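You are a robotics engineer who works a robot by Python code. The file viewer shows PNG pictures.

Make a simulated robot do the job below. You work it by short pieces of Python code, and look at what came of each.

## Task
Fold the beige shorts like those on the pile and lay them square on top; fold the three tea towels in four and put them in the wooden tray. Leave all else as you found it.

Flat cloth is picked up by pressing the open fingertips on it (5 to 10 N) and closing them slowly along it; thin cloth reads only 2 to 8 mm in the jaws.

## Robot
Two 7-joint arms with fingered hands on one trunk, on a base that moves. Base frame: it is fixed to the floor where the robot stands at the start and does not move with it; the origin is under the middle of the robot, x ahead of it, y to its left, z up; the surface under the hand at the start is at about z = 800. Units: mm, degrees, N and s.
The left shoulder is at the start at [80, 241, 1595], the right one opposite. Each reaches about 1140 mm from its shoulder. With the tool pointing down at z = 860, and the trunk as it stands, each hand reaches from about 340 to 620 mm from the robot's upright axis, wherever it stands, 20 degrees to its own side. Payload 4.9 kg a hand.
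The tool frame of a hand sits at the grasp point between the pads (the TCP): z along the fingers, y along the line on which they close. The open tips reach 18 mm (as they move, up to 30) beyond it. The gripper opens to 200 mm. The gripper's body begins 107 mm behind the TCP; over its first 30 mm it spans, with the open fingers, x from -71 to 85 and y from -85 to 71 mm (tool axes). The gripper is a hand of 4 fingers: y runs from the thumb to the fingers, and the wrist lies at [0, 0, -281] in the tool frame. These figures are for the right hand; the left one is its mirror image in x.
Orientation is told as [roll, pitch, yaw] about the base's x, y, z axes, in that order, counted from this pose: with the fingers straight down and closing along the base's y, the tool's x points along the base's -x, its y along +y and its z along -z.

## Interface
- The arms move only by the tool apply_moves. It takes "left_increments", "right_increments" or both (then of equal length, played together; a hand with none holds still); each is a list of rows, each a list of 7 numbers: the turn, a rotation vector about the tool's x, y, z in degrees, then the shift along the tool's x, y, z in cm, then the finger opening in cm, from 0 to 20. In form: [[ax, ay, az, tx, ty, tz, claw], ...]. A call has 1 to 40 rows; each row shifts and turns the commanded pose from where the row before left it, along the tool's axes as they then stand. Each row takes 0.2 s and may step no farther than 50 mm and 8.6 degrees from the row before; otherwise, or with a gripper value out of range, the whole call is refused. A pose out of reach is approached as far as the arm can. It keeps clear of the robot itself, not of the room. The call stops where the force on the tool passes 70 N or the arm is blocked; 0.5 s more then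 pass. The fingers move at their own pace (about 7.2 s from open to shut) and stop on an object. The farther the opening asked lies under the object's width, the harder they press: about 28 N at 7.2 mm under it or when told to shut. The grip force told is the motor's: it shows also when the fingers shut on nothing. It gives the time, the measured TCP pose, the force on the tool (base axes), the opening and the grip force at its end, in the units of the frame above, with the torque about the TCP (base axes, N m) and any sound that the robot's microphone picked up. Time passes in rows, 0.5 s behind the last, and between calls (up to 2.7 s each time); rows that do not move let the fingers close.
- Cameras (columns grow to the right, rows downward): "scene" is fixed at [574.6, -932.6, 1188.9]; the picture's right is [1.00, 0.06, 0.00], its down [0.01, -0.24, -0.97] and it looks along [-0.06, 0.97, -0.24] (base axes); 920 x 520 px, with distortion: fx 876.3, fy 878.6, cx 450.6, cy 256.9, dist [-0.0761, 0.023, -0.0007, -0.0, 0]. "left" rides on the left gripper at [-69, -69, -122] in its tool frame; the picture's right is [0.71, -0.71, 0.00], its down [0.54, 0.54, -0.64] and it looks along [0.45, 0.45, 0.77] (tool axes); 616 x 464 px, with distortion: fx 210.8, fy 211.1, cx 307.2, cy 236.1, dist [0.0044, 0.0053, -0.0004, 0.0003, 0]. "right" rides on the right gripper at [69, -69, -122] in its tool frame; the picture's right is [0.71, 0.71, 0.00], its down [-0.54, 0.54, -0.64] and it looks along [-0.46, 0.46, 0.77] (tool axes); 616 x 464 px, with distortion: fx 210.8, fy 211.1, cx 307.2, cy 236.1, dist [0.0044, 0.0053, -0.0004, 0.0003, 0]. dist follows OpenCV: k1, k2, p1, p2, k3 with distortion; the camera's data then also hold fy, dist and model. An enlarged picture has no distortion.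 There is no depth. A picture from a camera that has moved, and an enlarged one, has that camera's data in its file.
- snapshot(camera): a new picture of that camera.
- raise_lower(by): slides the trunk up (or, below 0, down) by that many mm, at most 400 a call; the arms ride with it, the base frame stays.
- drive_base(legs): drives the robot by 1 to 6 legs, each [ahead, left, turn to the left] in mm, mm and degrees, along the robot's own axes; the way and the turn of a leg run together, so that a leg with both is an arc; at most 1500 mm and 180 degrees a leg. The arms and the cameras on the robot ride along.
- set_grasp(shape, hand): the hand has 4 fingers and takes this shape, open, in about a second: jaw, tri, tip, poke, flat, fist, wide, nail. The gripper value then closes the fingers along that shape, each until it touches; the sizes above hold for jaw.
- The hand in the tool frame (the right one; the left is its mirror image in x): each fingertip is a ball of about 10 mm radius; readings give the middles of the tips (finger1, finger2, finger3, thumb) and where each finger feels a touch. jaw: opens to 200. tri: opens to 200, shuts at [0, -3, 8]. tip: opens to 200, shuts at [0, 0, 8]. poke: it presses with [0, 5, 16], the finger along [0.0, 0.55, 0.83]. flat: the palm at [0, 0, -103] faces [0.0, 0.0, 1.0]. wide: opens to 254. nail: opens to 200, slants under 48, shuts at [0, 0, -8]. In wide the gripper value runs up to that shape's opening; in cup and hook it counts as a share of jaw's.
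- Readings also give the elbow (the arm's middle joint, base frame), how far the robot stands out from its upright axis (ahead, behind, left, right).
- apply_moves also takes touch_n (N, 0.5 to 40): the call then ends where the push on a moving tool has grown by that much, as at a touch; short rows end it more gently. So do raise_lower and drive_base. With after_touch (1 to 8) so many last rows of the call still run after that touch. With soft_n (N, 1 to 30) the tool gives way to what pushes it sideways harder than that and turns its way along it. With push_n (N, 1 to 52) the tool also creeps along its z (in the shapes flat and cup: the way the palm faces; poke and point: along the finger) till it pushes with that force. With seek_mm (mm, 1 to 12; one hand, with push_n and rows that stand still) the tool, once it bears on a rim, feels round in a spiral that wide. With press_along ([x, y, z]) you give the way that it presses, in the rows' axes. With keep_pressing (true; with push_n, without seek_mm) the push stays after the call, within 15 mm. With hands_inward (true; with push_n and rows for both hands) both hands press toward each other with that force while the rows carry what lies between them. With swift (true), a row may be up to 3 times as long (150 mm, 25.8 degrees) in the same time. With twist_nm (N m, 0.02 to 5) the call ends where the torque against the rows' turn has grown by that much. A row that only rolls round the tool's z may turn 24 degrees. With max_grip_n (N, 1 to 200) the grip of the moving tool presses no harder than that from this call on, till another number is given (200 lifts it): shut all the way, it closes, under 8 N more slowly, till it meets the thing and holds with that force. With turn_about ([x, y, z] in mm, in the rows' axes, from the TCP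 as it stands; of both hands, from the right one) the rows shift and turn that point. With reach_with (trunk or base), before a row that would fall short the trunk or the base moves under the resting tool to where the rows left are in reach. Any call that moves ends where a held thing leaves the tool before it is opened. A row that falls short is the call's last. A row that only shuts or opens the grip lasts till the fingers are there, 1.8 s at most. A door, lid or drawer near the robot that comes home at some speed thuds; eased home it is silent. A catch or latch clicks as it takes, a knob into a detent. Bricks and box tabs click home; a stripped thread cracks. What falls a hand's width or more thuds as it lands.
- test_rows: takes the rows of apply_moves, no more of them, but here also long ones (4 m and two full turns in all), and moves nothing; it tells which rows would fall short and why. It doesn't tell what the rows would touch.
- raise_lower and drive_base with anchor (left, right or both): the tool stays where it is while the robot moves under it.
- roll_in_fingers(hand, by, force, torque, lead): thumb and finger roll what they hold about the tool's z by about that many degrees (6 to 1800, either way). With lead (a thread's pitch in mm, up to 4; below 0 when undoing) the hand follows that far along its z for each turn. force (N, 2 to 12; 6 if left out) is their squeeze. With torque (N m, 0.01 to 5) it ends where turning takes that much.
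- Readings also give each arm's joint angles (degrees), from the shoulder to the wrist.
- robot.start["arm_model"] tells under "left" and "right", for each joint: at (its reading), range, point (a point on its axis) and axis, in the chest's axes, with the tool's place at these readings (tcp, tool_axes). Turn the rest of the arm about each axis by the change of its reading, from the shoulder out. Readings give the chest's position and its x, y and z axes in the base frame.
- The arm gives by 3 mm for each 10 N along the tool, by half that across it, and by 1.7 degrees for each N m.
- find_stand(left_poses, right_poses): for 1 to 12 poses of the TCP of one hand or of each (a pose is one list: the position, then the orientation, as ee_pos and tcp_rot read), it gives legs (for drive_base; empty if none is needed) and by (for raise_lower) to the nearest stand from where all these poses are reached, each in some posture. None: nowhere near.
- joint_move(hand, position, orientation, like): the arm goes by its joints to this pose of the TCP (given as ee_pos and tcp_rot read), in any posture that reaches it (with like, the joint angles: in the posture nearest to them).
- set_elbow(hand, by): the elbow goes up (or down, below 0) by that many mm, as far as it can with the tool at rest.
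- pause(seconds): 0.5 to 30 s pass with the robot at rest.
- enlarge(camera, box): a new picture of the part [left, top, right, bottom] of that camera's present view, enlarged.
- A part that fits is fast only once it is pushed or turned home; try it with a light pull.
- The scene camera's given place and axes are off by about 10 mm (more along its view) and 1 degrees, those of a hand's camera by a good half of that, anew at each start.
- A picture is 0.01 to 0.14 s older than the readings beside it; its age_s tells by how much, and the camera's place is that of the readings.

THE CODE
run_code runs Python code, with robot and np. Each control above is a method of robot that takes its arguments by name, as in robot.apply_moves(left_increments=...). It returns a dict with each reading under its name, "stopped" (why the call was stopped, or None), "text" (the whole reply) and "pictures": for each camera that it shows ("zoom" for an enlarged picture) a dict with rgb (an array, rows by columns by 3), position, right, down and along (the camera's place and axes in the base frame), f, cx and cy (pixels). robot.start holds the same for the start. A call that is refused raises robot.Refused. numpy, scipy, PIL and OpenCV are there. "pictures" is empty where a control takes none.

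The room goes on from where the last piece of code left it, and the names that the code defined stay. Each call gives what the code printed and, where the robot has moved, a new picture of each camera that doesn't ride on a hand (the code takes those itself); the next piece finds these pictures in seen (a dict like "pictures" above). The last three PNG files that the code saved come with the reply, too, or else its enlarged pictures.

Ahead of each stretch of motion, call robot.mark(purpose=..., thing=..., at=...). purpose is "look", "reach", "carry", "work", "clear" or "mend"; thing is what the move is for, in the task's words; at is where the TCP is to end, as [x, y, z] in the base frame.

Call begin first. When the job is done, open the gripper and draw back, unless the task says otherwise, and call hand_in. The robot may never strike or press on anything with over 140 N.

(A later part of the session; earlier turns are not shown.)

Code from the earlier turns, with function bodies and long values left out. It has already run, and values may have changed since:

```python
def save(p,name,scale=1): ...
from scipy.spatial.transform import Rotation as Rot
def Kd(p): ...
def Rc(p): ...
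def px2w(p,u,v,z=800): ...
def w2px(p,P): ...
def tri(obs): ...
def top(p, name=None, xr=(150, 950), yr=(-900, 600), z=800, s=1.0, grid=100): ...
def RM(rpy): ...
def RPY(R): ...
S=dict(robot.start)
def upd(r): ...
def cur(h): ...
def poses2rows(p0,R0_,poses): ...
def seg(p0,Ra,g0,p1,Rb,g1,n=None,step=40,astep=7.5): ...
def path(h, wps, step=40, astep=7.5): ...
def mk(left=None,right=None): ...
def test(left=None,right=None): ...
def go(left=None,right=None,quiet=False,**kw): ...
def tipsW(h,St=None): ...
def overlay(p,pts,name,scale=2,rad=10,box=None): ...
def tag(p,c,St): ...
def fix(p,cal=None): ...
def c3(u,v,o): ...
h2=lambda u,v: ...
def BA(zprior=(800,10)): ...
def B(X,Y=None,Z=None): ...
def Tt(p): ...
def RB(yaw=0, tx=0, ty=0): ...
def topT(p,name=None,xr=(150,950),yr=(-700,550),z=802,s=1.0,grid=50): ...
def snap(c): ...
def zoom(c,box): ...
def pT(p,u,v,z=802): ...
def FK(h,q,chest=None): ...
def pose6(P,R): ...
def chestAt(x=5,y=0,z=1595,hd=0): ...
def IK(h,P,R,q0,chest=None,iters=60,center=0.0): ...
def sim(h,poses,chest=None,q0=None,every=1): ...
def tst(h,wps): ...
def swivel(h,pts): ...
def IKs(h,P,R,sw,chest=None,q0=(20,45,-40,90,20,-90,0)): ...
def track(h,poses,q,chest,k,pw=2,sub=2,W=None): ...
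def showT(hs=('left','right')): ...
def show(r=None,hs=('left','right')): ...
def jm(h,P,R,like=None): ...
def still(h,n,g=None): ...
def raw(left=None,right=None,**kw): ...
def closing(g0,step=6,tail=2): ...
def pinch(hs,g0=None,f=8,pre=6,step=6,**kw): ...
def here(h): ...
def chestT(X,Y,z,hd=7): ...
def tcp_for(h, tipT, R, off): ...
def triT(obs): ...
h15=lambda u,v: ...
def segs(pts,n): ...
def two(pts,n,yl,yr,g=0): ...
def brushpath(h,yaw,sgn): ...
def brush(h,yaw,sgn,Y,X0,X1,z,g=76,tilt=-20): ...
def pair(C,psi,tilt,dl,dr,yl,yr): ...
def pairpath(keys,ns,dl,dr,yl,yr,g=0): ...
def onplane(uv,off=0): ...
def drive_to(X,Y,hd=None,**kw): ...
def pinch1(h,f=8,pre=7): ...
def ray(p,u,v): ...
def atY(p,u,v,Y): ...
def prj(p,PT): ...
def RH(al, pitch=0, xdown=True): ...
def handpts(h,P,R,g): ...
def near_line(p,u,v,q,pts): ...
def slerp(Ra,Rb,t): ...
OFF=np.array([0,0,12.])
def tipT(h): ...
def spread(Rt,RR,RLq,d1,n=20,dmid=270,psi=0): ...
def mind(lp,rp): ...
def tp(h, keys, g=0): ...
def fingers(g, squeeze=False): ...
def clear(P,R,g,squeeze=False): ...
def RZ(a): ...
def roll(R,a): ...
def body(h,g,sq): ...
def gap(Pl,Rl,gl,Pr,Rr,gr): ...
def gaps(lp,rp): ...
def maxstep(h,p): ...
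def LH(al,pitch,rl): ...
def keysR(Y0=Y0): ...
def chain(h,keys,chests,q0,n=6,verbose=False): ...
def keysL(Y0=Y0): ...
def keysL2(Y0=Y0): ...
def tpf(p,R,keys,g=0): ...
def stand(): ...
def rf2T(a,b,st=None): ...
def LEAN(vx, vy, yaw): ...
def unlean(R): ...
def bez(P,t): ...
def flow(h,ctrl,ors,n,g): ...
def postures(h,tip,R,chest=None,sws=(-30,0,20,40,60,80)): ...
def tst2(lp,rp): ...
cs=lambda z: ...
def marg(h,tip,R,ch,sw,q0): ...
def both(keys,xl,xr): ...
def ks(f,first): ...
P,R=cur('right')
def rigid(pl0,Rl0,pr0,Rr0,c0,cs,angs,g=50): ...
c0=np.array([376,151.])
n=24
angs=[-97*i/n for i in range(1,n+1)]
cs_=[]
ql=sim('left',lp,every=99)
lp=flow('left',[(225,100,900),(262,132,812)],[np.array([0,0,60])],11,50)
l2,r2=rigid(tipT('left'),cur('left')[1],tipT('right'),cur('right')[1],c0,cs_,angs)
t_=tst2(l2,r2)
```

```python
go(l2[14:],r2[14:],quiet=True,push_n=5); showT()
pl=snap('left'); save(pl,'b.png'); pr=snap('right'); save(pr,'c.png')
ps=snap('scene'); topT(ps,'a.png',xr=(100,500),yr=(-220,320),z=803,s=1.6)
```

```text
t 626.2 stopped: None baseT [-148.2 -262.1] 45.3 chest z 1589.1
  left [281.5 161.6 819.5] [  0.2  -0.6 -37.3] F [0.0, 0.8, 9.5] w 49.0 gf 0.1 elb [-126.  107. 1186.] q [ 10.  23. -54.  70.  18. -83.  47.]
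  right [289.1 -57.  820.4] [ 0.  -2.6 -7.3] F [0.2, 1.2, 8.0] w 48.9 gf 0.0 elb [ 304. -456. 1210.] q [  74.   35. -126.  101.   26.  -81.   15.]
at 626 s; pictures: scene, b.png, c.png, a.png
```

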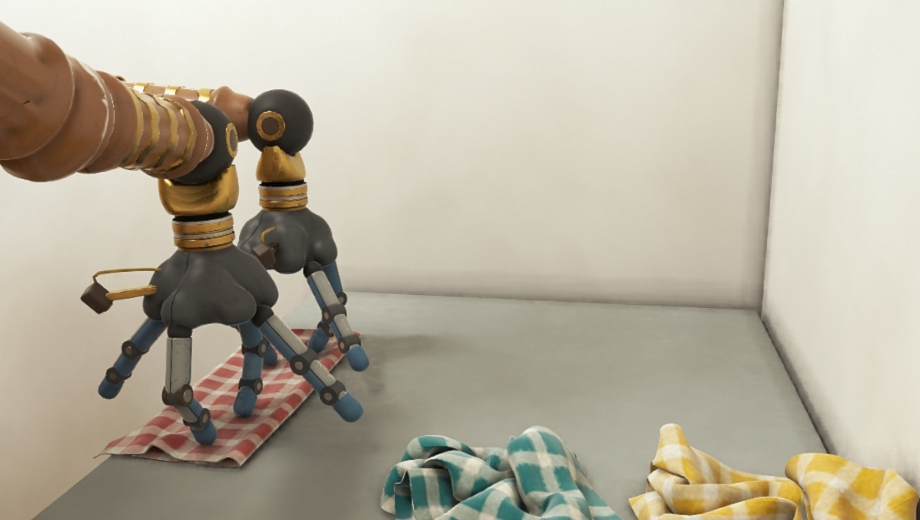

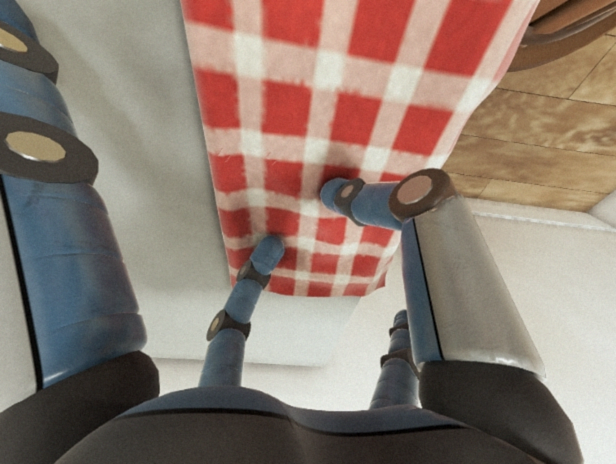

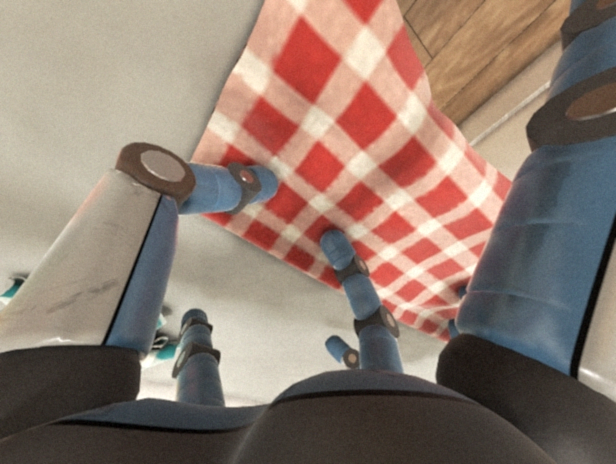

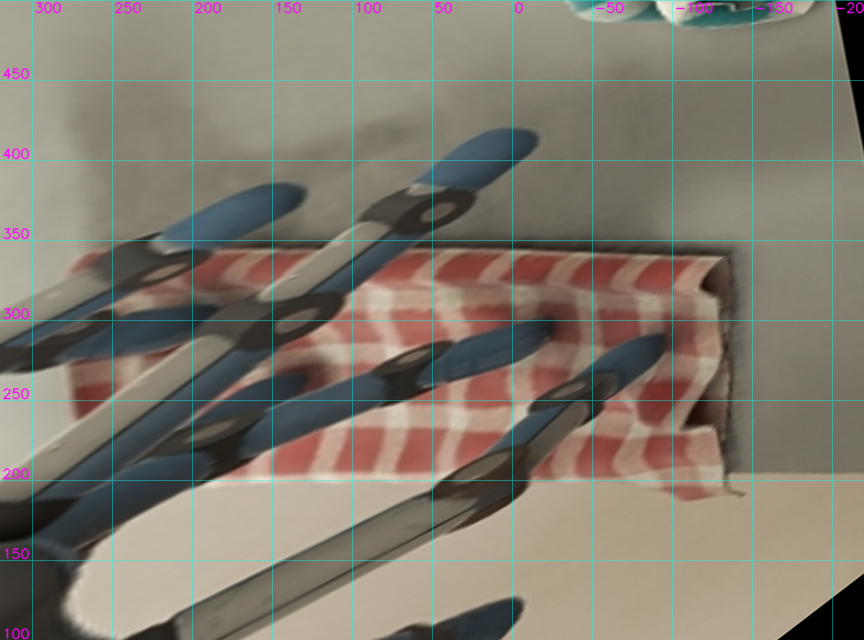

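```python
zs=zoom('scene',[70,400,270,490]); save(zs,'a.png')
zl=zoom('left',[300,200,460,320]); save(zl,'b.png')
print(atY(ps,93,458,-130).round(),atY(ps,104,454,-130).round())
for X,Y,hd,z in [(-230,0,5,1590),(-260,-40,10,1590),(-260,-100,20,1560),(-300,-20,5,1560)]:
    ch=chestT(X,Y,z,hd);print('stand',X,Y,hd,z)
    for h,y in(('left',240),('right',-108)):
        for tip,R in [((190,y,800),RB(-90,80)),((365,y,935),RB(-90,15)),((255,y,828),RB(-90,40))]:
            q,e,s,m,d=marg(h,tip,R,ch,10,(0,0,0,80,0,-60,0) if h=='left' else (20,20,-30,80,20,-60,80));print('  ',h,tip,q.round(),round(e),round(s),round(m),round(d))
```

```text
[ 180. -130.  795.] [ 193. -130.  800.]
stand -230 0 5 1590
   left (190, 240, 800) [-23. -29.   2.  72.  25.  38. -16.] 0 10 70 744
   left (365, 240, 935) [ 67.   8. -79. 104.   6. -90.   9.] 0 10 25 597
   left (255, 240, 828) [-24. -26.   9. 105.  -6. -40.  16.] 0 10 42 591
   right (190, -108, 800) [-82. -24.   4.  70. -86. -77. 133.] 0 10 38 751
   right (365, -108, 935) [-96.  -8.  78. 107.   2. -92.  24.] 0 10 23 578
   right (255, -108, 828) [-43. -27.   9. 105. -28. -51.  54.] 0 10 42 588
stand -260 -40 10 1590
   left (190, 240, 800) [-12. -24.   4.  70.  -5.  33.   6.] 0 10 68 751
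   left (365, 240, 935) [ 32.  11. -45.  96.   7. -89.   5.] 0 10 26 639
   left (255, 240, 828) [-27. -20.  14. 100.   2. -41.   4.] 0 10 47 615
   right (190, -108, 800) [-78. -21.   5.  69. -86. -77. 131.] 0 10 38 757
   right (365, -108, 935) [ 68.   8. -84. 104.   1. -92.  27.] 0 10 23 593
   right (255, -108, 828) [-45. -24.  10. 103. -29. -54.  58.] 0 10 44 599
stand -260 -100 20 1560
   left (190, 240, 800) [-10. -21.   8.  74. -35.  31.  30.] 0 10 72 736
   left (365, 240, 935) [ 12.  17. -30.  91.   9. -91.  -1.] 0 10 24 664
   left (255, 240, 828) [-36. -15.  23. 100.  11. -47.  -9.] 0 10 47 617
   right (190, -108, 800) [-83. -21.   7.  74. -76. -88. 126.] 0 10 27 735
   right (365, -108, 935) [-96.  -8.  84. 111.  -0. -97.  33.] 0 10 18 559
   right (255, -108, 828) [-46. -25.  10. 108. -32. -64.  67.] 0 10 39 571
stand -300 -20 5 1560
   left (190, 240, 800) [-14. -25.   5.  77.  10.  28.  -6.] 0 10 70 725
   left (365, 240, 935) [ 28.  14. -38.  96.   7. -92.   6.] 0 10 23 636
   left (255, 240, 828) [-27. -19.  16. 104.  -0. -46.   8.] 0 10 43 597
   right (190, -108, 800) [-64. -22.   6.  75. -96. -61. 127.] 0 10 45 732
   right (365, -108, 935) [ 27.  12. -45. 100.   3. -94.  23.] 0 10 21 619
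   right (255, -108, 828) [-46. -19.  15. 104. -22. -55.  46.] 0 10 43 594
at 626 s; pictures: a.png, b.png
```

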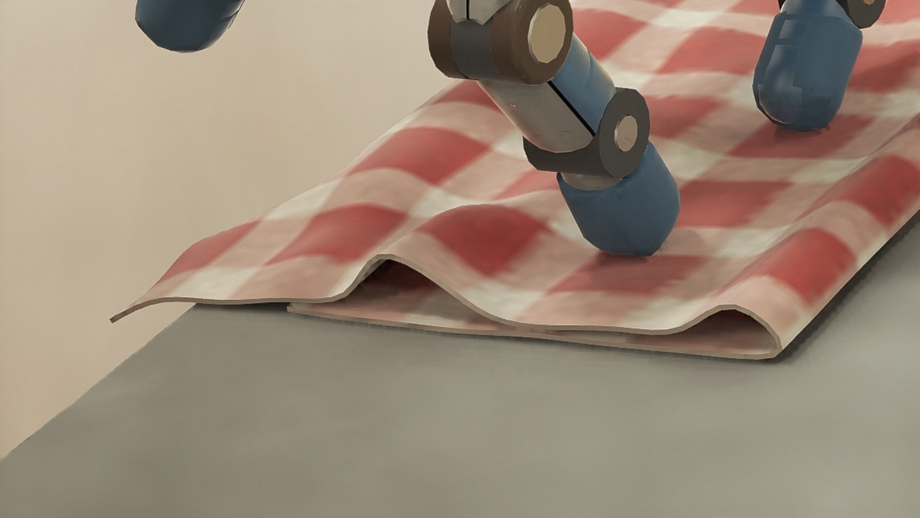

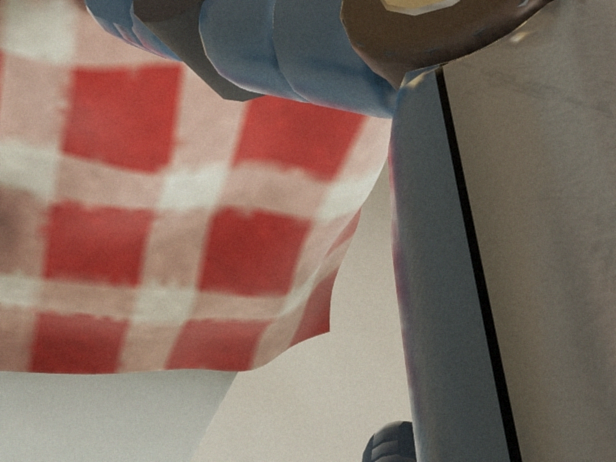

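```python
print([pT(zl,330,331,z).round() for z in (795,785,775)],pT(zl,240,372,800).round())
l0=tipT('left');r0=tipT('right')
lp=tp('left',[(l0+[-2,0,0],cur('left')[1],2)],50);rp=tp('right',[(r0+[-12,0,0],cur('right')[1],2)],50)
go(lp,rp,quiet=True,push_n=5)
robot.mark(purpose="reach",thing="red tea towel",at=list(B(270,165,900)))
l0=tipT('left');r0=tipT('right')
lp=tp('left',[(l0+[0,0,30],cur('left')[1],2),(l0+[0,25,85],RB(-60,15,5),5)],44);rp=tp('right',[(r0+[0,0,30],cur('right')[1],2),(r0+[15,-35,85],RB(-35,10,5),5)],44)
t_=tst2(lp,rp);print(t_,min(gaps(lp,rp)))
if t_==['every row is in reach'] and min(gaps(lp,rp))>15:
    go(lp,rp,quiet=True);showT()
    pl=snap('left'); save(pl,'b.png'); pr=snap('right'); save(pr,'c.png')
```

```text
[array([178., 245., 795.]), array([171., 257., 785.]), array([163., 270., 775.])] [201. 262. 800.]
['every row is in reach'] 39
t 629.8 stopped: None baseT [-148.2 -262.1] 45.3 chest z 1589.6
  left [275.7 183.4 903.1] [ 15.3  -2.6 -60.2] F [-0.4, -0.9, 0.8] w 43.2 gf 0.2 elb [-200.   55. 1154.] q [ 27.  11. -59.  93.   7. -83.  17.]
  right [291.3 -93.8 903. ] [  9.8  -5.1 -35.2] F [-1.1, -1.1, 1.4] w 43.6 gf 0.1 elb [ 292. -529. 1227.] q [  88.   40. -136.  119.   16.  -85.   45.]
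at 630 s; pictures: scene, b.png, c.png
```

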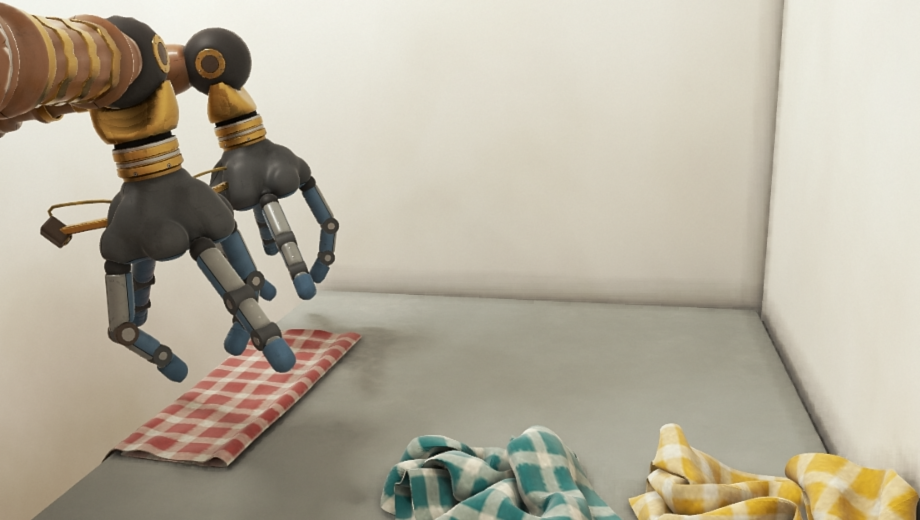

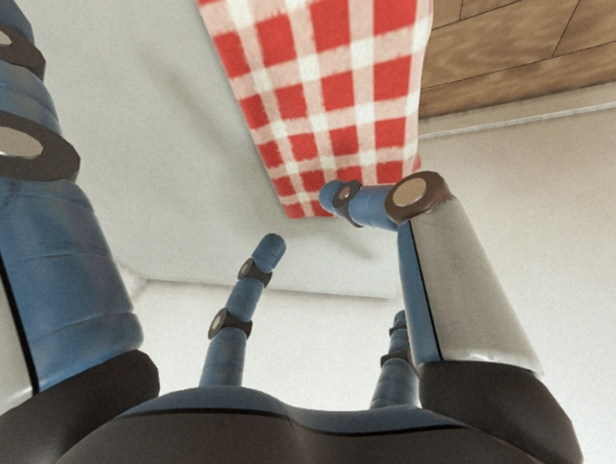

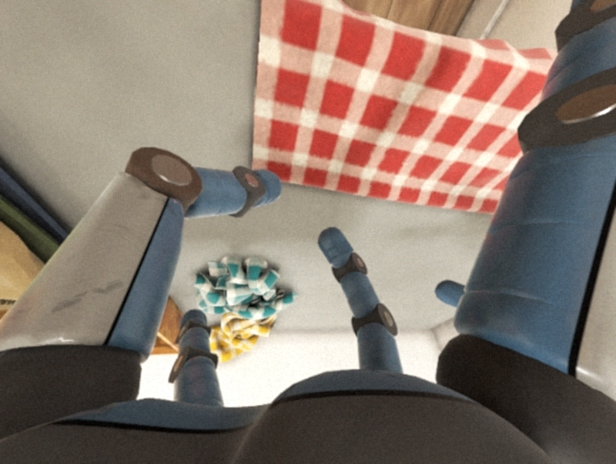

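```python
robot.mark(purpose="reach",thing="red tea towel",at=list(B(185,-108,795)))
drive_to(-305,-110,20); print(tipT('left'),tipT('right'),unlean(cur('left')[1]),unlean(cur('right')[1]))
pl=snap('left'); save(pl,'b.png'); pr=snap('right'); save(pr,'c.png')
zs=zoom('scene',[60,420,180,488]); save(zs,'a.png')
```

```text
t 632.0 stopped: None baseT [-307.3 -107.2] 20.5 chest z 1589.6
  left [265.1 114.6 903.2] [ 15.5  -3.1 -85.2] F [1.3, -2.1, 1.1] w 43.2 gf 0.0 elb [-221.  198. 1154.] q [ 28.  10. -58.  93.   8. -83.  17.]
  right [ 161.8 -143.6  903.3] [  9.8  -5.1 -60.2] F [-1.1, 0.2, 0.7] w 43.6 gf 0.0 elb [ -20. -540. 1227.] q [  88.   40. -136.  119.   16.  -85.   45.]
[268.4 114.2 891.7] [ 164.1 -143.4  891.5] (np.float64(15.706068747385068), np.float64(-1.715742913604582), np.float64(-84.77800747402799)) (np.float64(11.025029673032066), np.float64(0.4944153016754718), np.float64(-59.76248898301176))
at 632 s; pictures: scene, b.png, c.png, a.png
```

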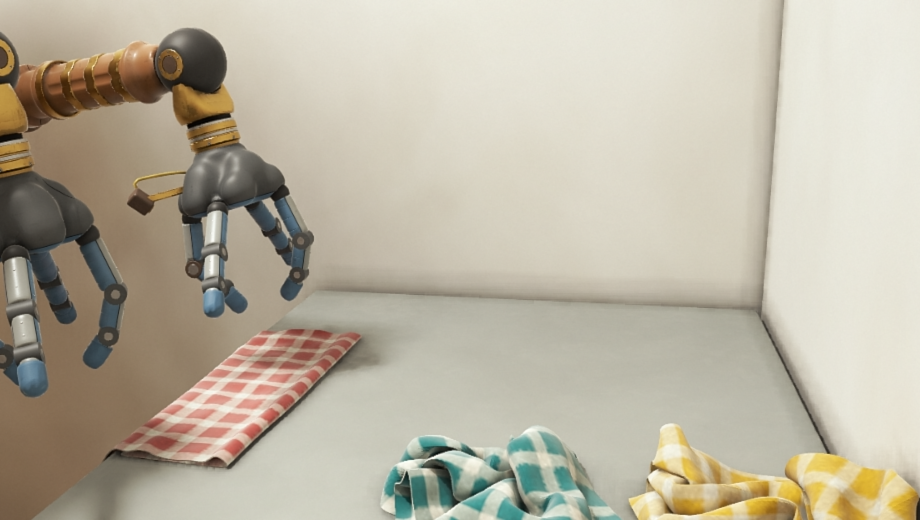

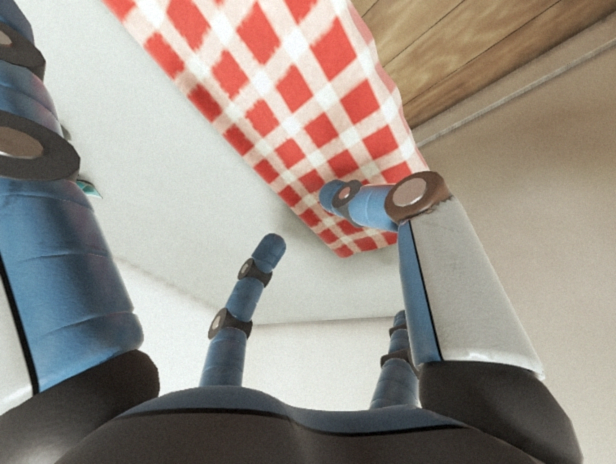

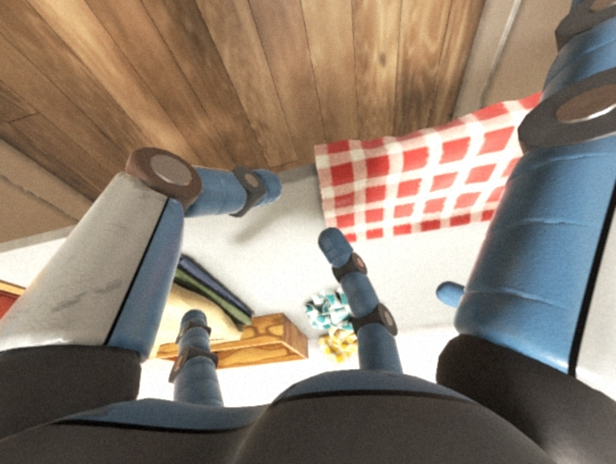

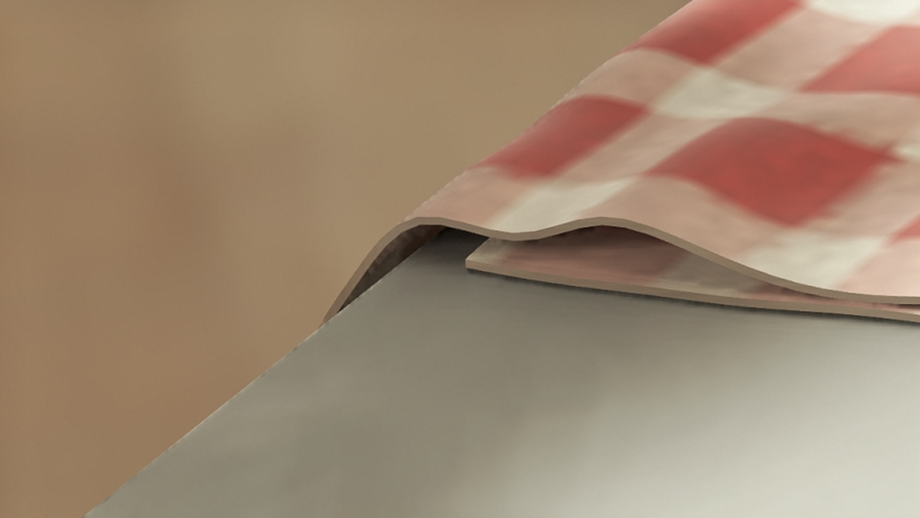

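```python
n=15
lp=flow('left',[(210,215,910),(125,238,860),(135,238,790)],[np.array([80,0,-90])],n,50)
rp=flow('right',[(135,-125,850),(135,-108,790)],[np.array([80,0,-90])],n,50)
t_=tst2(lp,rp);print(t_,min(gaps(lp,rp)),maxstep('left',lp),maxstep('right',rp))
sim('left',lp,every=7);sim('right',rp,every=7)
def tabclear(path):
    m=999
    for P,R,g in path:
        W=Tt(np.array(P)+fingers(g)@R.T)
        d=np.linalg.norm(np.maximum(0,np.stack([204-W[:,0],W[:,2]-806],1)),axis=1).min()-12;m=min(m,d)
    return round(m)
print(tabclear(lp),tabclear(rp))
if t_==['every row is in reach'] and min(gaps(lp,rp))>15 and min(tabclear(lp),tabclear(rp))>10:
    go(lp,rp,quiet=True);showT()
    pl=snap('left'); save(pl,'b.png'); pr=snap('right'); save(pr,'c.png')
```

```text
['right hand would fall short: row 5, 6, 7, 8, 9, 10, 11, 12, 13, 14, 15 (row 5: joint 3 at its end (1 is at the shoulder); short by 8.0 mm and 5.0 degrees; another posture of the arm reaches the last pose; with reach_with the robot looks for a place from which the rows are in reach)'] 29 (23, np.float64(4.3)) (9, np.float64(5.0))
left [252. 134. 906.] err 0 0 q [ 34.   4. -58.  97.   4. -79.   9.] elbT [-257.  169. 1145.]
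left [162. 218. 878.] err 0 0 q [ 35. -25. -23. 103.  30. -43. -51.] elbT [-391.    7. 1168.]
left [123. 238. 792.] err 0 0 q [  35.  -17.  -12.   64.  116.  -48. -140.] elbT [-365.   61. 1151.]
right [ 157. -141.  897.] err 0 0 q [  89.   39. -140.  119.    9.  -83.   50.] elbT [ -30. -539. 1224.]
right [ 132. -124.  850.] err 61 6 q [  36.   46. -145.  105.   -9. -104.  120.] elbT [ 147. -364. 1257.]
right [ 123. -108.  792.] err 12 2 q [  13.   25. -145.   59.  -22. -111.  153.] elbT [   8. -263. 1172.]
58 57
at 632 s; pictures: scene
```

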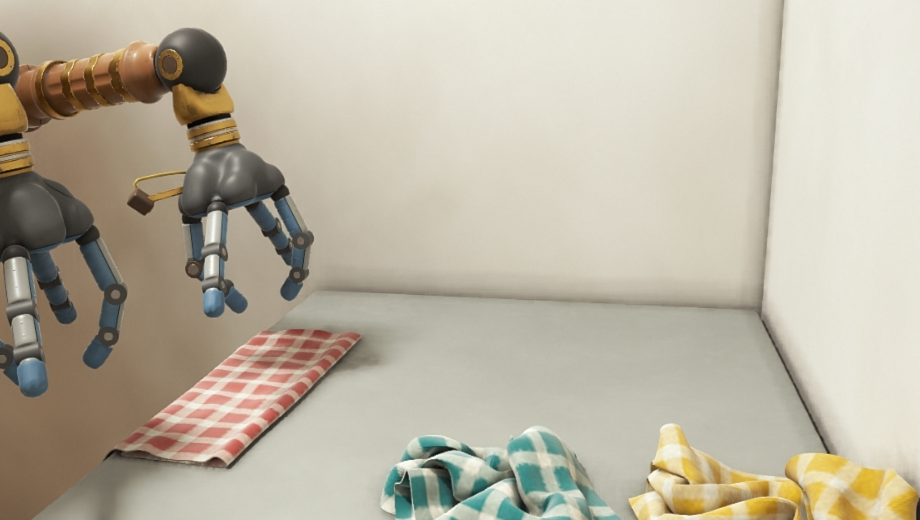

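```python
topT(pr,'a.png',xr=(-1500,400),yr=(-1300,800),z=0,s=0.4,grid=200)
q0=np.array(S['right_joint angles'])
for tip,R in [((150,-110,900),RB(-90,55)),((135,-108,860),RB(-90,70))]:
    print(tip);postures('right',tip,R,sws=(-20,0,15))
    q1,e,pts,s=IKs('right',B(tip)-R@OFF,R,0,q0=(-50,-25,5,90,-60,-60,100))
    for t in np.linspace(0,1,9):
        p,Q,pts,_=FK('right',q0+(q1-q0)*t);print('   ',Tt(p).round(),np.round(unlean(Q)),tabclear([(p,Q,44)]),Tt(pts[3]).round())
```

```text
(150, -110, 900)
 sw -20 -20 [-23. -33. -14. 110. -63. -56.  80.] [-307. -441. 1192.]
 sw -20 -20 [ -23.  -33.  -14.  110.  117.   56. -100.] [-307. -441. 1192.]
 sw 0 0 [-53. -31.  -0. 110. -56. -70.  89.] [-205. -491. 1184.]
 sw 0 0 [-53. -31.  -0. 110. 124.  70. -91.] [-205. -491. 1184.]
 sw 15 15 [-75. -32.  10. 110. -50. -80.  97.] [-121. -506. 1188.]
 sw 15 15 [-75. -32.  10. 110. 130.  80. -83.] [-121. -506. 1188.]
    [ 158. -144.  905.] [ 11.   1. -60.] 86 [ -22. -539. 1227.]
    [232.  12. 986.] [ 24.  12. -63.] 146 [  15. -446. 1196.]
    [ 243.  132. 1062.] [ 31.  22. -70.] 218 [   8. -359. 1173.]
    [ 220.  203. 1102.] [ 35.  28. -79.] 246 [ -35. -294. 1156.]
    [ 178.  225. 1095.] [ 36.  28. -88.] 225 [-100. -266. 1145.]
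    [ 131.  199. 1045.] [ 37.  23. -94.] 190 [-167. -279. 1142.]
    [ 94. 125. 976.] [ 38.  15. -97.] 168 [-217. -330. 1147.]
    [ 90.  12. 920.] [ 44.   6. -96.] 144 [-232. -407. 1160.]
    [ 140. -110.  907.] [ 55.   0. -90.] 91 [-205. -491. 1184.]
(135, -108, 860)
 sw -20 -20 [-36. -28. -13.  91. -85. -65. 110.] [-251. -445. 1175.]
 sw -20 -20 [-36. -28. -13.  91.  95.  65. -70.] [-251. -445. 1175.]
 sw 0 0 [-67. -26.  -0.  91. -73. -80. 113.] [-156. -466. 1170.]
 sw 0 0 [-67. -26.  -0.  91. 107.  80. -67.] [-156. -466. 1170.]
 sw 15 15 [-90. -27.  10.  91. -63. -90. 117.] [ -84. -460. 1173.]
 sw 15 15 [-90. -27.  10.  91. 117.  90. -63.] [ -84. -460. 1173.]
    [ 158. -144.  905.] [ 11.   1. -60.] 86 [ -22. -539. 1227.]
    [240.  -1. 970.] [ 25.   9. -65.] 131 [  22. -444. 1198.]
    [ 254.  118. 1028.] [ 34.  16. -74.] 185 [  19. -353. 1176.]
    [ 222.  192. 1051.] [ 38.  19. -84.] 207 [ -24. -286. 1159.]
    [ 166.  215. 1029.] [ 40.  17. -92.] 181 [ -88. -257. 1148.]
    [105. 186. 974.] [ 41.  11. -98.] 166 [-151. -271. 1142.]
    [ 61. 106. 910.] [  46.    4. -100.] 155 [-193. -322. 1143.]
    [ 62.  -5. 865.] [ 55.  -1. -97.] 130 [-197. -394. 1152.]
    [ 124. -108.  864.] [ 70.   0. -90.] 75 [-156. -466. 1170.]
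at 632 s; pictures: a.png
```

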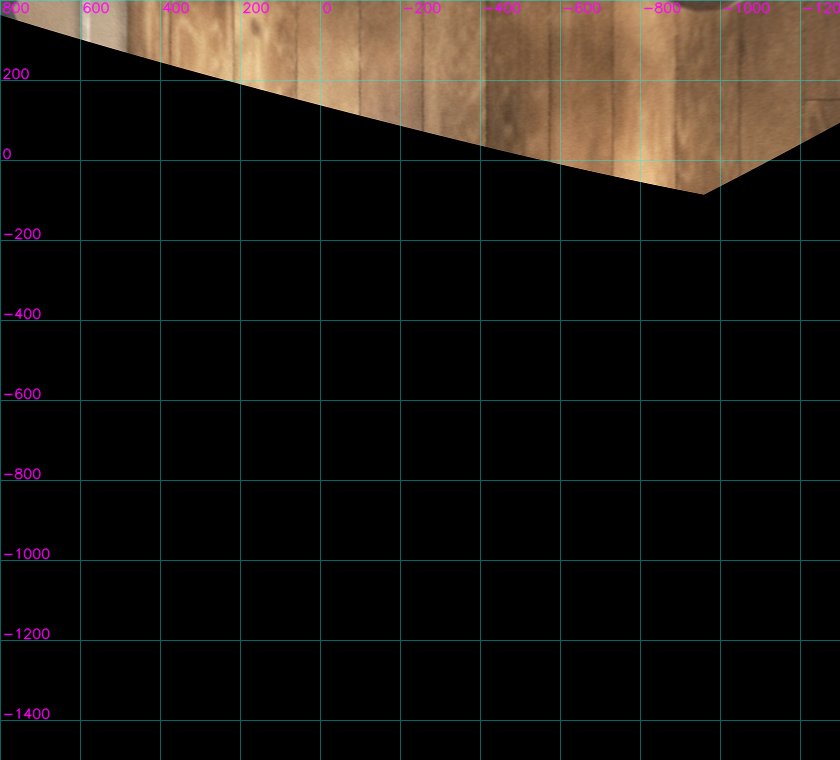

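```python
def ride(X,Y,hd,h):
    x,y,h0=stand();M=Rot.from_euler('z',hd-h0,degrees=True).as_matrix()
    return M@(tipT(h)-[x,y,0])+[X,Y,0],RZ(hd-h0)@cur(h)[1]
for X,Y,hd,z in [(-450,-70,10,1589),(-450,-110,20,1589),(-430,-20,10,1589),(-420,0,0,1589),(-400,0,15,1589)]:
    ch=chestT(X,Y,z,hd);print('stand',X,Y,hd)
    for h,y in(('left',238),('right',-108)):
        k0=ride(X,Y,hd,h)
        keys=[k0,((135,y,790),RB(-90,78)),((190,y,800),RB(-90,78)),((215,y,930),RB(-90,45)),((230,y,1110),RB(-90,20))]
        print(h,np.round(k0[0]),chain(h,keys,[ch]*5,S[h+'_joint angles'],n=8,verbose=True))
```

```text
stand -450 -70 10
    left [ 26.  12. -59.  92.   9. -82.  18.] [-304.  221. 1157.]
    left [-85. -20.  46.  60.  52.  34. -24.] [-420.  310. 1159.]
    left [-99. -17.  63.  56.  47.  30. -21.] [-383.  293. 1156.]
    left [ -4.  -3.   2.  99.   7. -51. -10.] [-403.  184. 1140.]
    left [  -5.   20.    1.  105.    2. -105.   -5.] [-230.  199. 1182.]
left [156.  43. 892.] (0, 8)
    right [  88.   40. -135.  118.   17.  -85.   44.] [-250. -544. 1227.]
    right [  46.   26. -138.   61.  -59.  -79.  135.] [-183. -367. 1173.]
    right [  42.   27. -131.   59.  -59.  -74.  134.] [-163. -364. 1181.]
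    right [  55.   47. -124.  104.   -8.  -73.   92.] [ -92. -489. 1266.]
    right [ 48.  59. -96. 114.  40. -92.  74.] [ -10. -497. 1356.]
right [   7. -192.  892.] (41, 2)
stand -450 -110 20
    left [ 26.  12. -59.  92.   9. -82.  18.] [-357.  202. 1157.]
    left [  29.   -2.  -30.   53.  142.  -31. -151.] [-433.  145. 1141.]
    left [  23.    5.  -34.   47.  160.  -28. -161.] [-390.  177. 1147.]
    left [ 32.   4. -43.  92.  11. -50. -11.] [-402.  173. 1145.]
    left [ 20.  31. -42.  97.  20. -99.   8.] [-248.  284. 1221.]
left [128. 106. 892.] (0, 4)
    right [  88.   40. -135.  118.   17.  -85.   44.] [-171. -542. 1227.]
    right [  58.   23. -140.   62.  -61.  -82.  134.] [-165. -378. 1166.]
    right [  55.   25. -133.   61.  -61.  -77.  132.] [-147. -378. 1172.]
    right [  68.   43. -127.  106.  -12.  -76.   91.] [ -81. -499. 1245.]
    right [ 59.  51. -94. 118.  34. -99.  72.] [  -2. -494. 1307.]
right [  21. -150.  892.] (50, 3)
stand -430 -20 10
    left [ 26.  12. -59.  92.   9. -82.  18.] [-284.  271. 1157.]
    left [-49. -13.  24.  62.  29.  29. -17.] [-439.  287. 1145.]
    left [-53.  -8.  34.  59.  20.  25. -11.] [-400.  267. 1141.]
    left [ 32.  -8. -36. 102.   1. -50.  -9.] [-404.  192. 1142.]
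    left [  24.   21.  -40.  109.   12. -105.   12.] [-225.  315. 1184.]
left [176.  93. 892.] (0, 10)
    right [  88.   40. -135.  118.   17.  -85.   44.] [-230. -494. 1227.]
    right [  56.   26. -145.   63.  -63.  -79.  135.] [-179. -349. 1175.]
    right [  61.   27. -140.   64.  -68.  -71.  133.] [-184. -362. 1177.]
    right [  68.   45. -129.  108.  -12.  -70.   87.] [-131. -481. 1256.]
    right [ 57.  56. -98. 119.  37. -93.  69.] [ -36. -485. 1333.]
right [  27. -142.  892.] (79, 2)
stand -420 0 0
    left [ 26.  12. -59.  92.   9. -82.  18.] [-226.  261. 1157.]
    left [-22. -18.  10.  67.  24.  30. -15.] [-434.  285. 1151.]
    left [-24. -13.  14.  65.  21.  26. -14.] [-397.  276. 1144.]
    left [ 39. -16. -30. 108.   1. -50. -13.] [-401.  170. 1149.]
    left [  34.   14.  -39.  118.    7. -108.    9.] [-215.  297. 1163.]
left [197.   6. 892.] (0, 7)
    right [  88.   40. -135.  118.   17.  -85.   44.] [-305. -501. 1227.]
    right [  53.   26. -144.   63.  -69.  -72.  134.] [-226. -358. 1173.]
    right [  49.   27. -135.   62.  -69.  -67.  134.] [-208. -352. 1177.]
    right [  57.   45. -125.  105.  -10.  -67.   84.] [-154. -471. 1255.]
    right [ 46.  57. -96. 115.  39. -91.  67.] [ -54. -478. 1345.]
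right [   9. -199.  892.] (64, 3)
stand -400 0 15
    left [ 26.  12. -59.  92.   9. -82.  18.] [-280.  302. 1157.]
    left [-42. -13.  14.  63.  27.  29. -18.] [-440.  291. 1144.]
    left [-44.  -8.  20.  60.  21.  26. -14.] [-400.  276. 1141.]
    left [ 48. -15. -53. 103.  -1. -50. -16.] [-399.  160. 1150.]
    left [  32.   28.  -62.  110.   19. -103.   24.] [-209.  392. 1203.]
left [194. 165. 892.] (0, 12)
    right [  88.   40. -135.  118.   17.  -85.   44.] [-160. -454. 1227.]
    right [  48.   20. -142.   48.  -59.  -88.  145.] [-145. -260. 1160.]
    right [  72.   23. -142.   62.  -74.  -73.  133.] [-163. -322. 1166.]
    right [  81.   48. -138.  114.  -16.  -70.   89.] [-112. -483. 1266.]
    right [  70.   57. -104.  127.   36.  -94.   71.] [ -22. -491. 1336.]
right [ 66. -81. 892.] (150, 2)
at 632 s; pictures: none, as the robot has not moved
```

```python
x,y,h0=stand()
for X,Y,hd,z in [(-460,-90,15,1589),(-480,-110,20,1589),(-480,-110,20,1520),(-500,-130,15,1540)]:
    print('stand',X,Y,hd,z)
    for h,yy in(('right',-108),('left',238)):
        k0=(tipT(h),cur(h)[1])
        keys=[k0,k0,k0,((150,yy,830),RB(-80,40)),((145,yy,790),RB(-90,70)),((190,yy,800),RB(-90,70)),((215,yy,930),RB(-90,40)),((230,yy,1110),RB(-90,20))]
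        chs=[chestT(x,y,1589,h0),chestT((x+X)/2,(y+Y)/2,1589,(h0+hd)/2)]+[chestT(X,Y,z,hd)]*6
        print(h,chain(h,keys,chs,S[h+'_joint angles'],n=8,verbose=(h=='right')))
```

```text
stand -460 -90 15 1589
    right [  88.   40. -135.  118.   17.  -85.   44.] [ -24. -536. 1227.]
    right [  80.   37. -121.  110.   21.  -84.   34.] [ -91. -508. 1218.]
    right [  68.   35. -106.  100.   25.  -83.   26.] [-143. -474. 1217.]
    right [  87.   25. -133.   96.  -21.  -63.   64.] [-245. -448. 1172.]
    right [  87.   18. -144.   70.  -72.  -60.  119.] [-267. -397. 1154.]
    right [  85.   16. -135.   69.  -74.  -54.  116.] [-264. -384. 1152.]
    right [  87.   20. -119.  104.  -14.  -69.   55.] [-250. -417. 1162.]
    right [  46.   27.  -68.  114.   13. -108.   44.] [-121. -381. 1198.]
right (0, 3)
left (0, 15)
stand -480 -110 20 1589
    right [  88.   40. -135.  118.   17.  -85.   44.] [ -24. -536. 1227.]
    right [  81.   37. -121.  110.   22.  -84.   35.] [ -86. -510. 1220.]
    right [  70.   36. -105.   99.   26.  -82.   28.] [-134. -480. 1222.]
    right [  89.   25. -132.   95.  -20.  -63.   65.] [-238. -452. 1173.]
    right [  91.   17. -143.   69.  -72.  -59.  118.] [-269. -397. 1153.]
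    right [  90.   15. -134.   68.  -75.  -53.  115.] [-267. -384. 1151.]
    right [  92.   18. -118.  104.  -15.  -69.   53.] [-255. -413. 1159.]
    right [  49.   27.  -66.  114.   13. -108.   44.] [-120. -382. 1198.]
right (0, 4)
left (95, 2)
stand -480 -110 20 1520
    right [  88.   40. -135.  118.   17.  -85.   44.] [ -24. -536. 1227.]
    right [  81.   37. -121.  110.   22.  -84.   35.] [ -86. -510. 1220.]
    right [  70.   38. -102.  107.   29.  -90.   29.] [-122. -491. 1165.]
    right [  87.   29. -130.  106.  -16.  -72.   63.] [-224. -474. 1116.]
    right [  86.   26. -144.   85.  -61.  -68.  110.] [-238. -448. 1103.]
    right [  84.   25. -137.   84.  -60.  -63.  107.] [-231. -440. 1102.]
    right [  81.   26. -112.  112.   -9.  -79.   58.] [-204. -451. 1113.]
    right [  51.   42.  -73.  117.   29. -112.   58.] [ -43. -435. 1197.]
right (0, 2)
left (0, 12)
stand -500 -130 15 1540
    right [  88.   40. -135.  118.   17.  -85.   44.] [ -24. -536. 1227.]
    right [  75.   34. -115.  107.   21.  -85.   33.] [-101. -503. 1209.]
    right [ 55.  36. -93.  98.  27. -88.  26.] [-141. -478. 1176.]
    right [  75.   22. -119.   97.  -17.  -68.   58.] [-257. -454. 1120.]
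    right [  79.   17. -133.   76.  -67.  -59.  109.] [-291. -424. 1105.]
    right [  77.   15. -123.   74.  -69.  -53.  105.] [-291. -406. 1102.]
    right [ 67.  11. -92. 103. -16. -73.  44.] [-280. -382. 1101.]
    right [  34.   36.  -60.  109.   19. -110.   49.] [ -91. -400. 1190.]
right (0, 5)
left (0, 14)
at 632 s; pictures: none, as the robot has not moved
```

```python
drive_to(-490,-120,15,anchor='both')
if S.get('stopped') is None:
    upd(robot.raise_lower(by=-35)); showT()
n=15
lp=flow('left',[(210,215,890),(130,238,850),(140,238,790)],[np.array([75,0,-90])],n,50)
rp=flow('right',[(140,-120,810),(140,-108,790)],[np.array([75,0,-90])],n,50)
t_=tst2(lp,rp);print(t_,min(gaps(lp,rp)),maxstep('left',lp),maxstep('right',rp),tabclear(lp),tabclear(rp))
if t_==['every row is in reach'] and min(gaps(lp,rp))>15 and min(tabclear(lp),tabclear(rp))>10:
    go(lp,rp,quiet=True);showT()
    pl=snap('left'); save(pl,'b.png'); pr=snap('right'); save(pr,'c.png')
```

```text
t 636.3 stopped: None baseT [-493.1 -122.4] 14.8 chest z 1589.7
  left [261.4 113.2 903.3] [ 15.2  -2.9 -85.5] F [0.7, 0.2, 0.3] w 43.2 gf 0.1 elb [-215.  223. 1238.] q [ 11.  35. -51.  62.  23. -71.  23.]
  right [ 158.1 -145.3  903. ] [  9.7  -5.1 -60.4] F [-2.0, -0.1, 0.6] w 43.6 gf 0.1 elb [-148. -479. 1217.] q [ 59.  34. -99.  96.  25. -83.  27.]
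t 637.4 stopped: None baseT [-492.9 -122.4] 14.8 chest z 1554.9
  left [261.3 113.2 868.6] [ 15.3  -2.9 -85.5] F [0.4, 1.2, -0.3] w 43.2 gf 0.0 elb [-215.  224. 1203.] q [ 11.  35. -51.  62.  23. -71.  23.]
  right [ 158.1 -145.9  868.1] [  9.8  -5.1 -60.4] F [-0.2, 0.5, -0.4] w 43.6 gf 0.1 elb [-149. -479. 1182.] q [ 60.  34. -99.  96.  25. -83.  27.]
['every row is in reach'] 29 (23, np.float64(4.0)) (8, np.float64(4.7)) 37 40
t 641.7 stopped: None baseT [-493.  -122.4] 14.8 chest z 1554.3
  left [129.8 238.3 792.6] [ 75.   0. -90.] F [-1.2, -1.2, -2.0] w 48.9 gf 0.1 elb [-457.  112. 1106.] q [  50.   -5.  -40.   64.  117.  -25. -129.]
  right [ 129.8 -108.1  791.8] [ 75.   -0.2 -90.2] F [-3.8, 3.1, 1.0] w 49.8 gf 0.1 elb [-281. -407. 1117.] q [  77.   16. -135.   69.  -75.  -63.  118.]
at 642 s; pictures: scene, b.png, c.png
```

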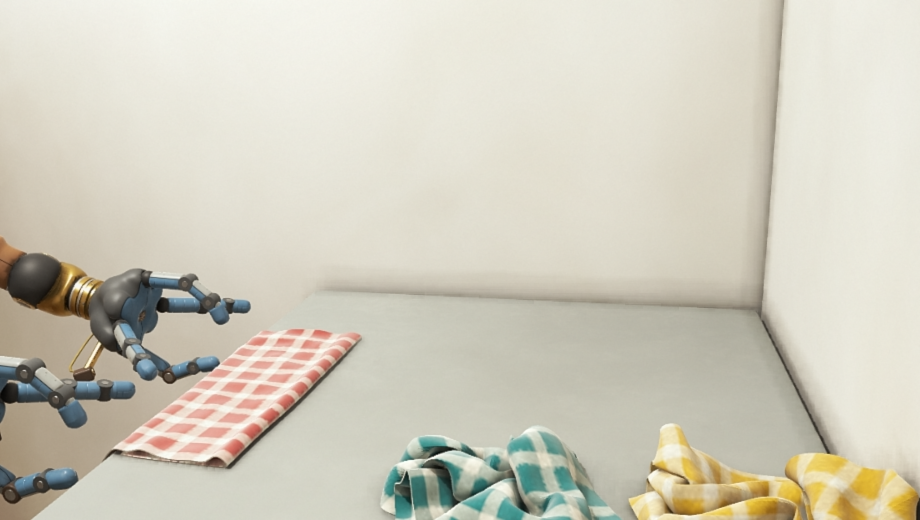

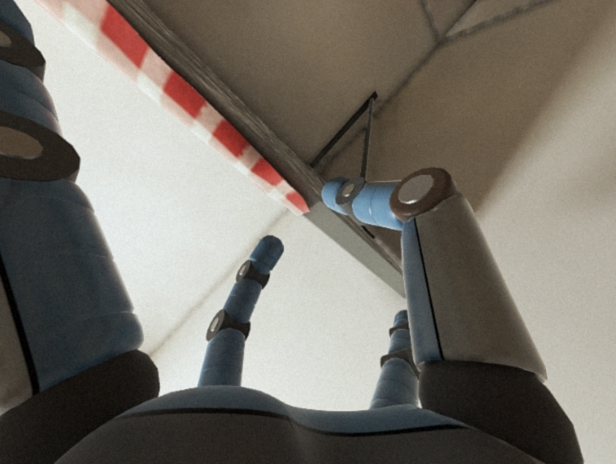

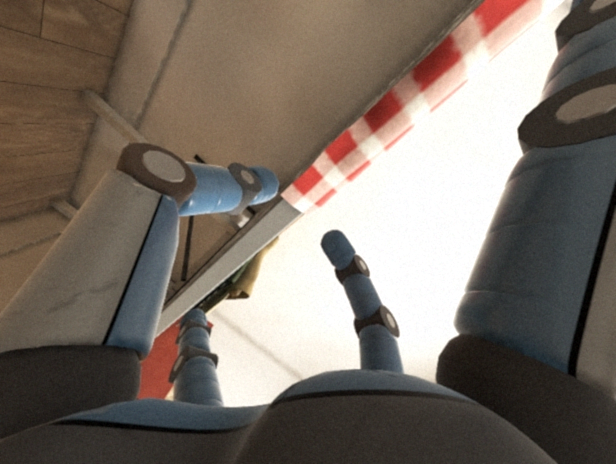

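```python
zl=zoom('left',[230,140,350,240]); save(zl,'a.png')
zr=zoom('right',[250,130,370,230]); save(zr,'b.png')
zs=zoom('scene',[60,420,180,488]); save(zs,'c.png')
```

```text
at 642 s; pictures: a.png, b.png, c.png
```

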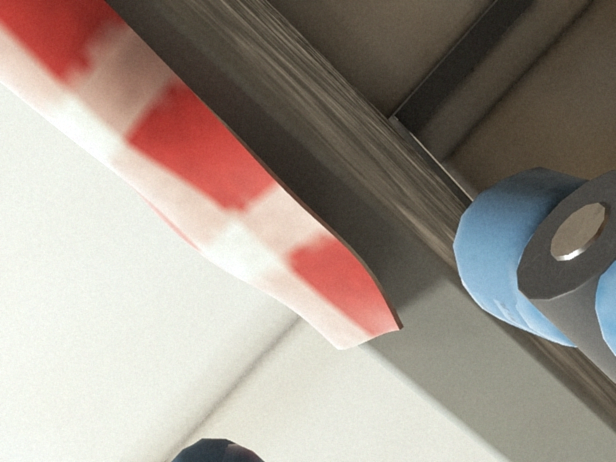

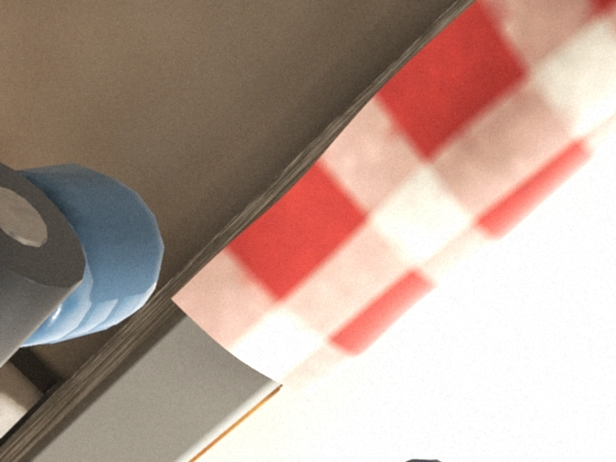

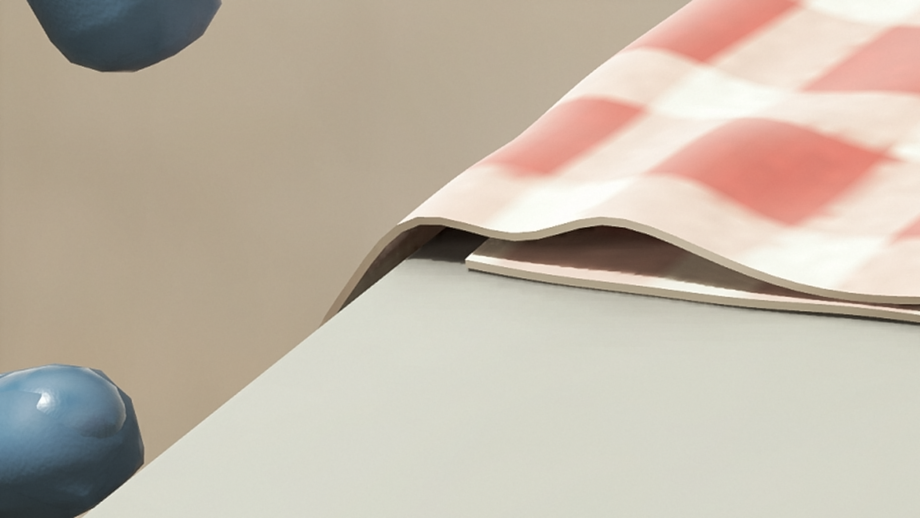

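```python
def atX(p,u,v,X):
    a=atY(p,u,v,0);b=atY(p,u,v,100);return a+(b-a)*(X-a[0])/(b[0]-a[0])
for X in (175,185,195): print(X,'A',atX(zl,402,328,X).round(),atX(zl,290,195,X).round(),'B',atX(zr,172,298,X).round(),atX(zr,310,168,X).round())
print('face top L',pT(zl,450,415,800).round(),'R',pT(zr,230,425,800).round())
print('face bottom L',atX(zl,560,378,203).round(),'R',atX(zr,100,375,204).round())
print('B side edge',triT([(zr,280,384),(zs,405,226)]),near_line(zr,172,298,zs,[(340,298),(325,322),(305,360),(295,390)]))
print('scene A',[atY(ps,93,458,-130).round()])
```

```text
175 A [175. 254. 784.] [175. 218. 780.] B [ 175. -126.  771.] [175. -89. 770.]
185 A [185. 258. 786.] [185. 221. 781.] B [ 185. -131.  771.] [185. -92. 770.]
195 A [195. 263. 788.] [195. 223. 782.] B [ 195. -136.  771.] [195. -94. 770.]
face top L [212. 296. 800.] R [ 202. -151.  800.]
face bottom L [203. 306. 774.] R [ 204. -168.  773.]
B side edge (array([ 203., -133.,  803.]), array([3.5, 3.5])) (np.float64(4.08644278865358), array([ 177., -124.,  772.]))
scene A [array([ 180., -130.,  795.])]
at 642 s; pictures: none, as the robot has not moved
```

```python
QQ=RB(-90,75)
def hem(h,y,zlow):
    return tp(h,[((202,y,zlow),QQ,4,50),((202,y,zlow),QQ,1,50),((201,y,800),QQ,2,40),((197,y,806),QQ,2,28),((195,y,807),QQ,1,20),((195,y,807),QQ,2,0)])
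lp=hem('left',234,793);rp=hem('right',-106,787)
t_=tst2(lp,rp);print(t_)
if t_==['every row is in reach']:
    robot.mark(purpose="reach",thing="red tea towel",at=list(B(195,-106,807)))
    go(lp,rp,quiet=True);showT();print(S['left_fingertips'],S['right_fingertips'])
    zl=zoom('left',[220,130,380,270]); save(zl,'a.png')
    zr=zoom('right',[230,130,390,270]); save(zr,'b.png')
```

```text
['every row is in reach']
t 646.1 stopped: None baseT [-493.  -122.4] 14.8 chest z 1555.1
  left [181.7 234.1 808.3] [ 74.7  -0.1 -89.9] F [-10.7, -1.2, -1.3] w 0.0 gf 28.1 elb [-430.  154. 1109.] q [  47.    2.  -50.   61.  135.  -17. -137.]
  right [ 181.5 -104.6  810.2] [ 74.6   0.2 -89.8] F [-6.0, 4.6, -0.6] w 0.0 gf 28.4 elb [-282. -394. 1116.] q [  76.   14. -124.   69.  -78.  -55.  114.]
[[-127.7, 0.2, 0.6], [0.4, 5.8, 11.7], [127.7, 0.5, 0.6], [-0.5, -7.8, 9.9]] [[129.8, 0.3, -0.4], [2.6, 4.9, 10.6], [-130.4, -0.2, -1.2], [0.1, -9.1, 9.4]]
at 646 s; pictures: scene, a.png, b.png
```

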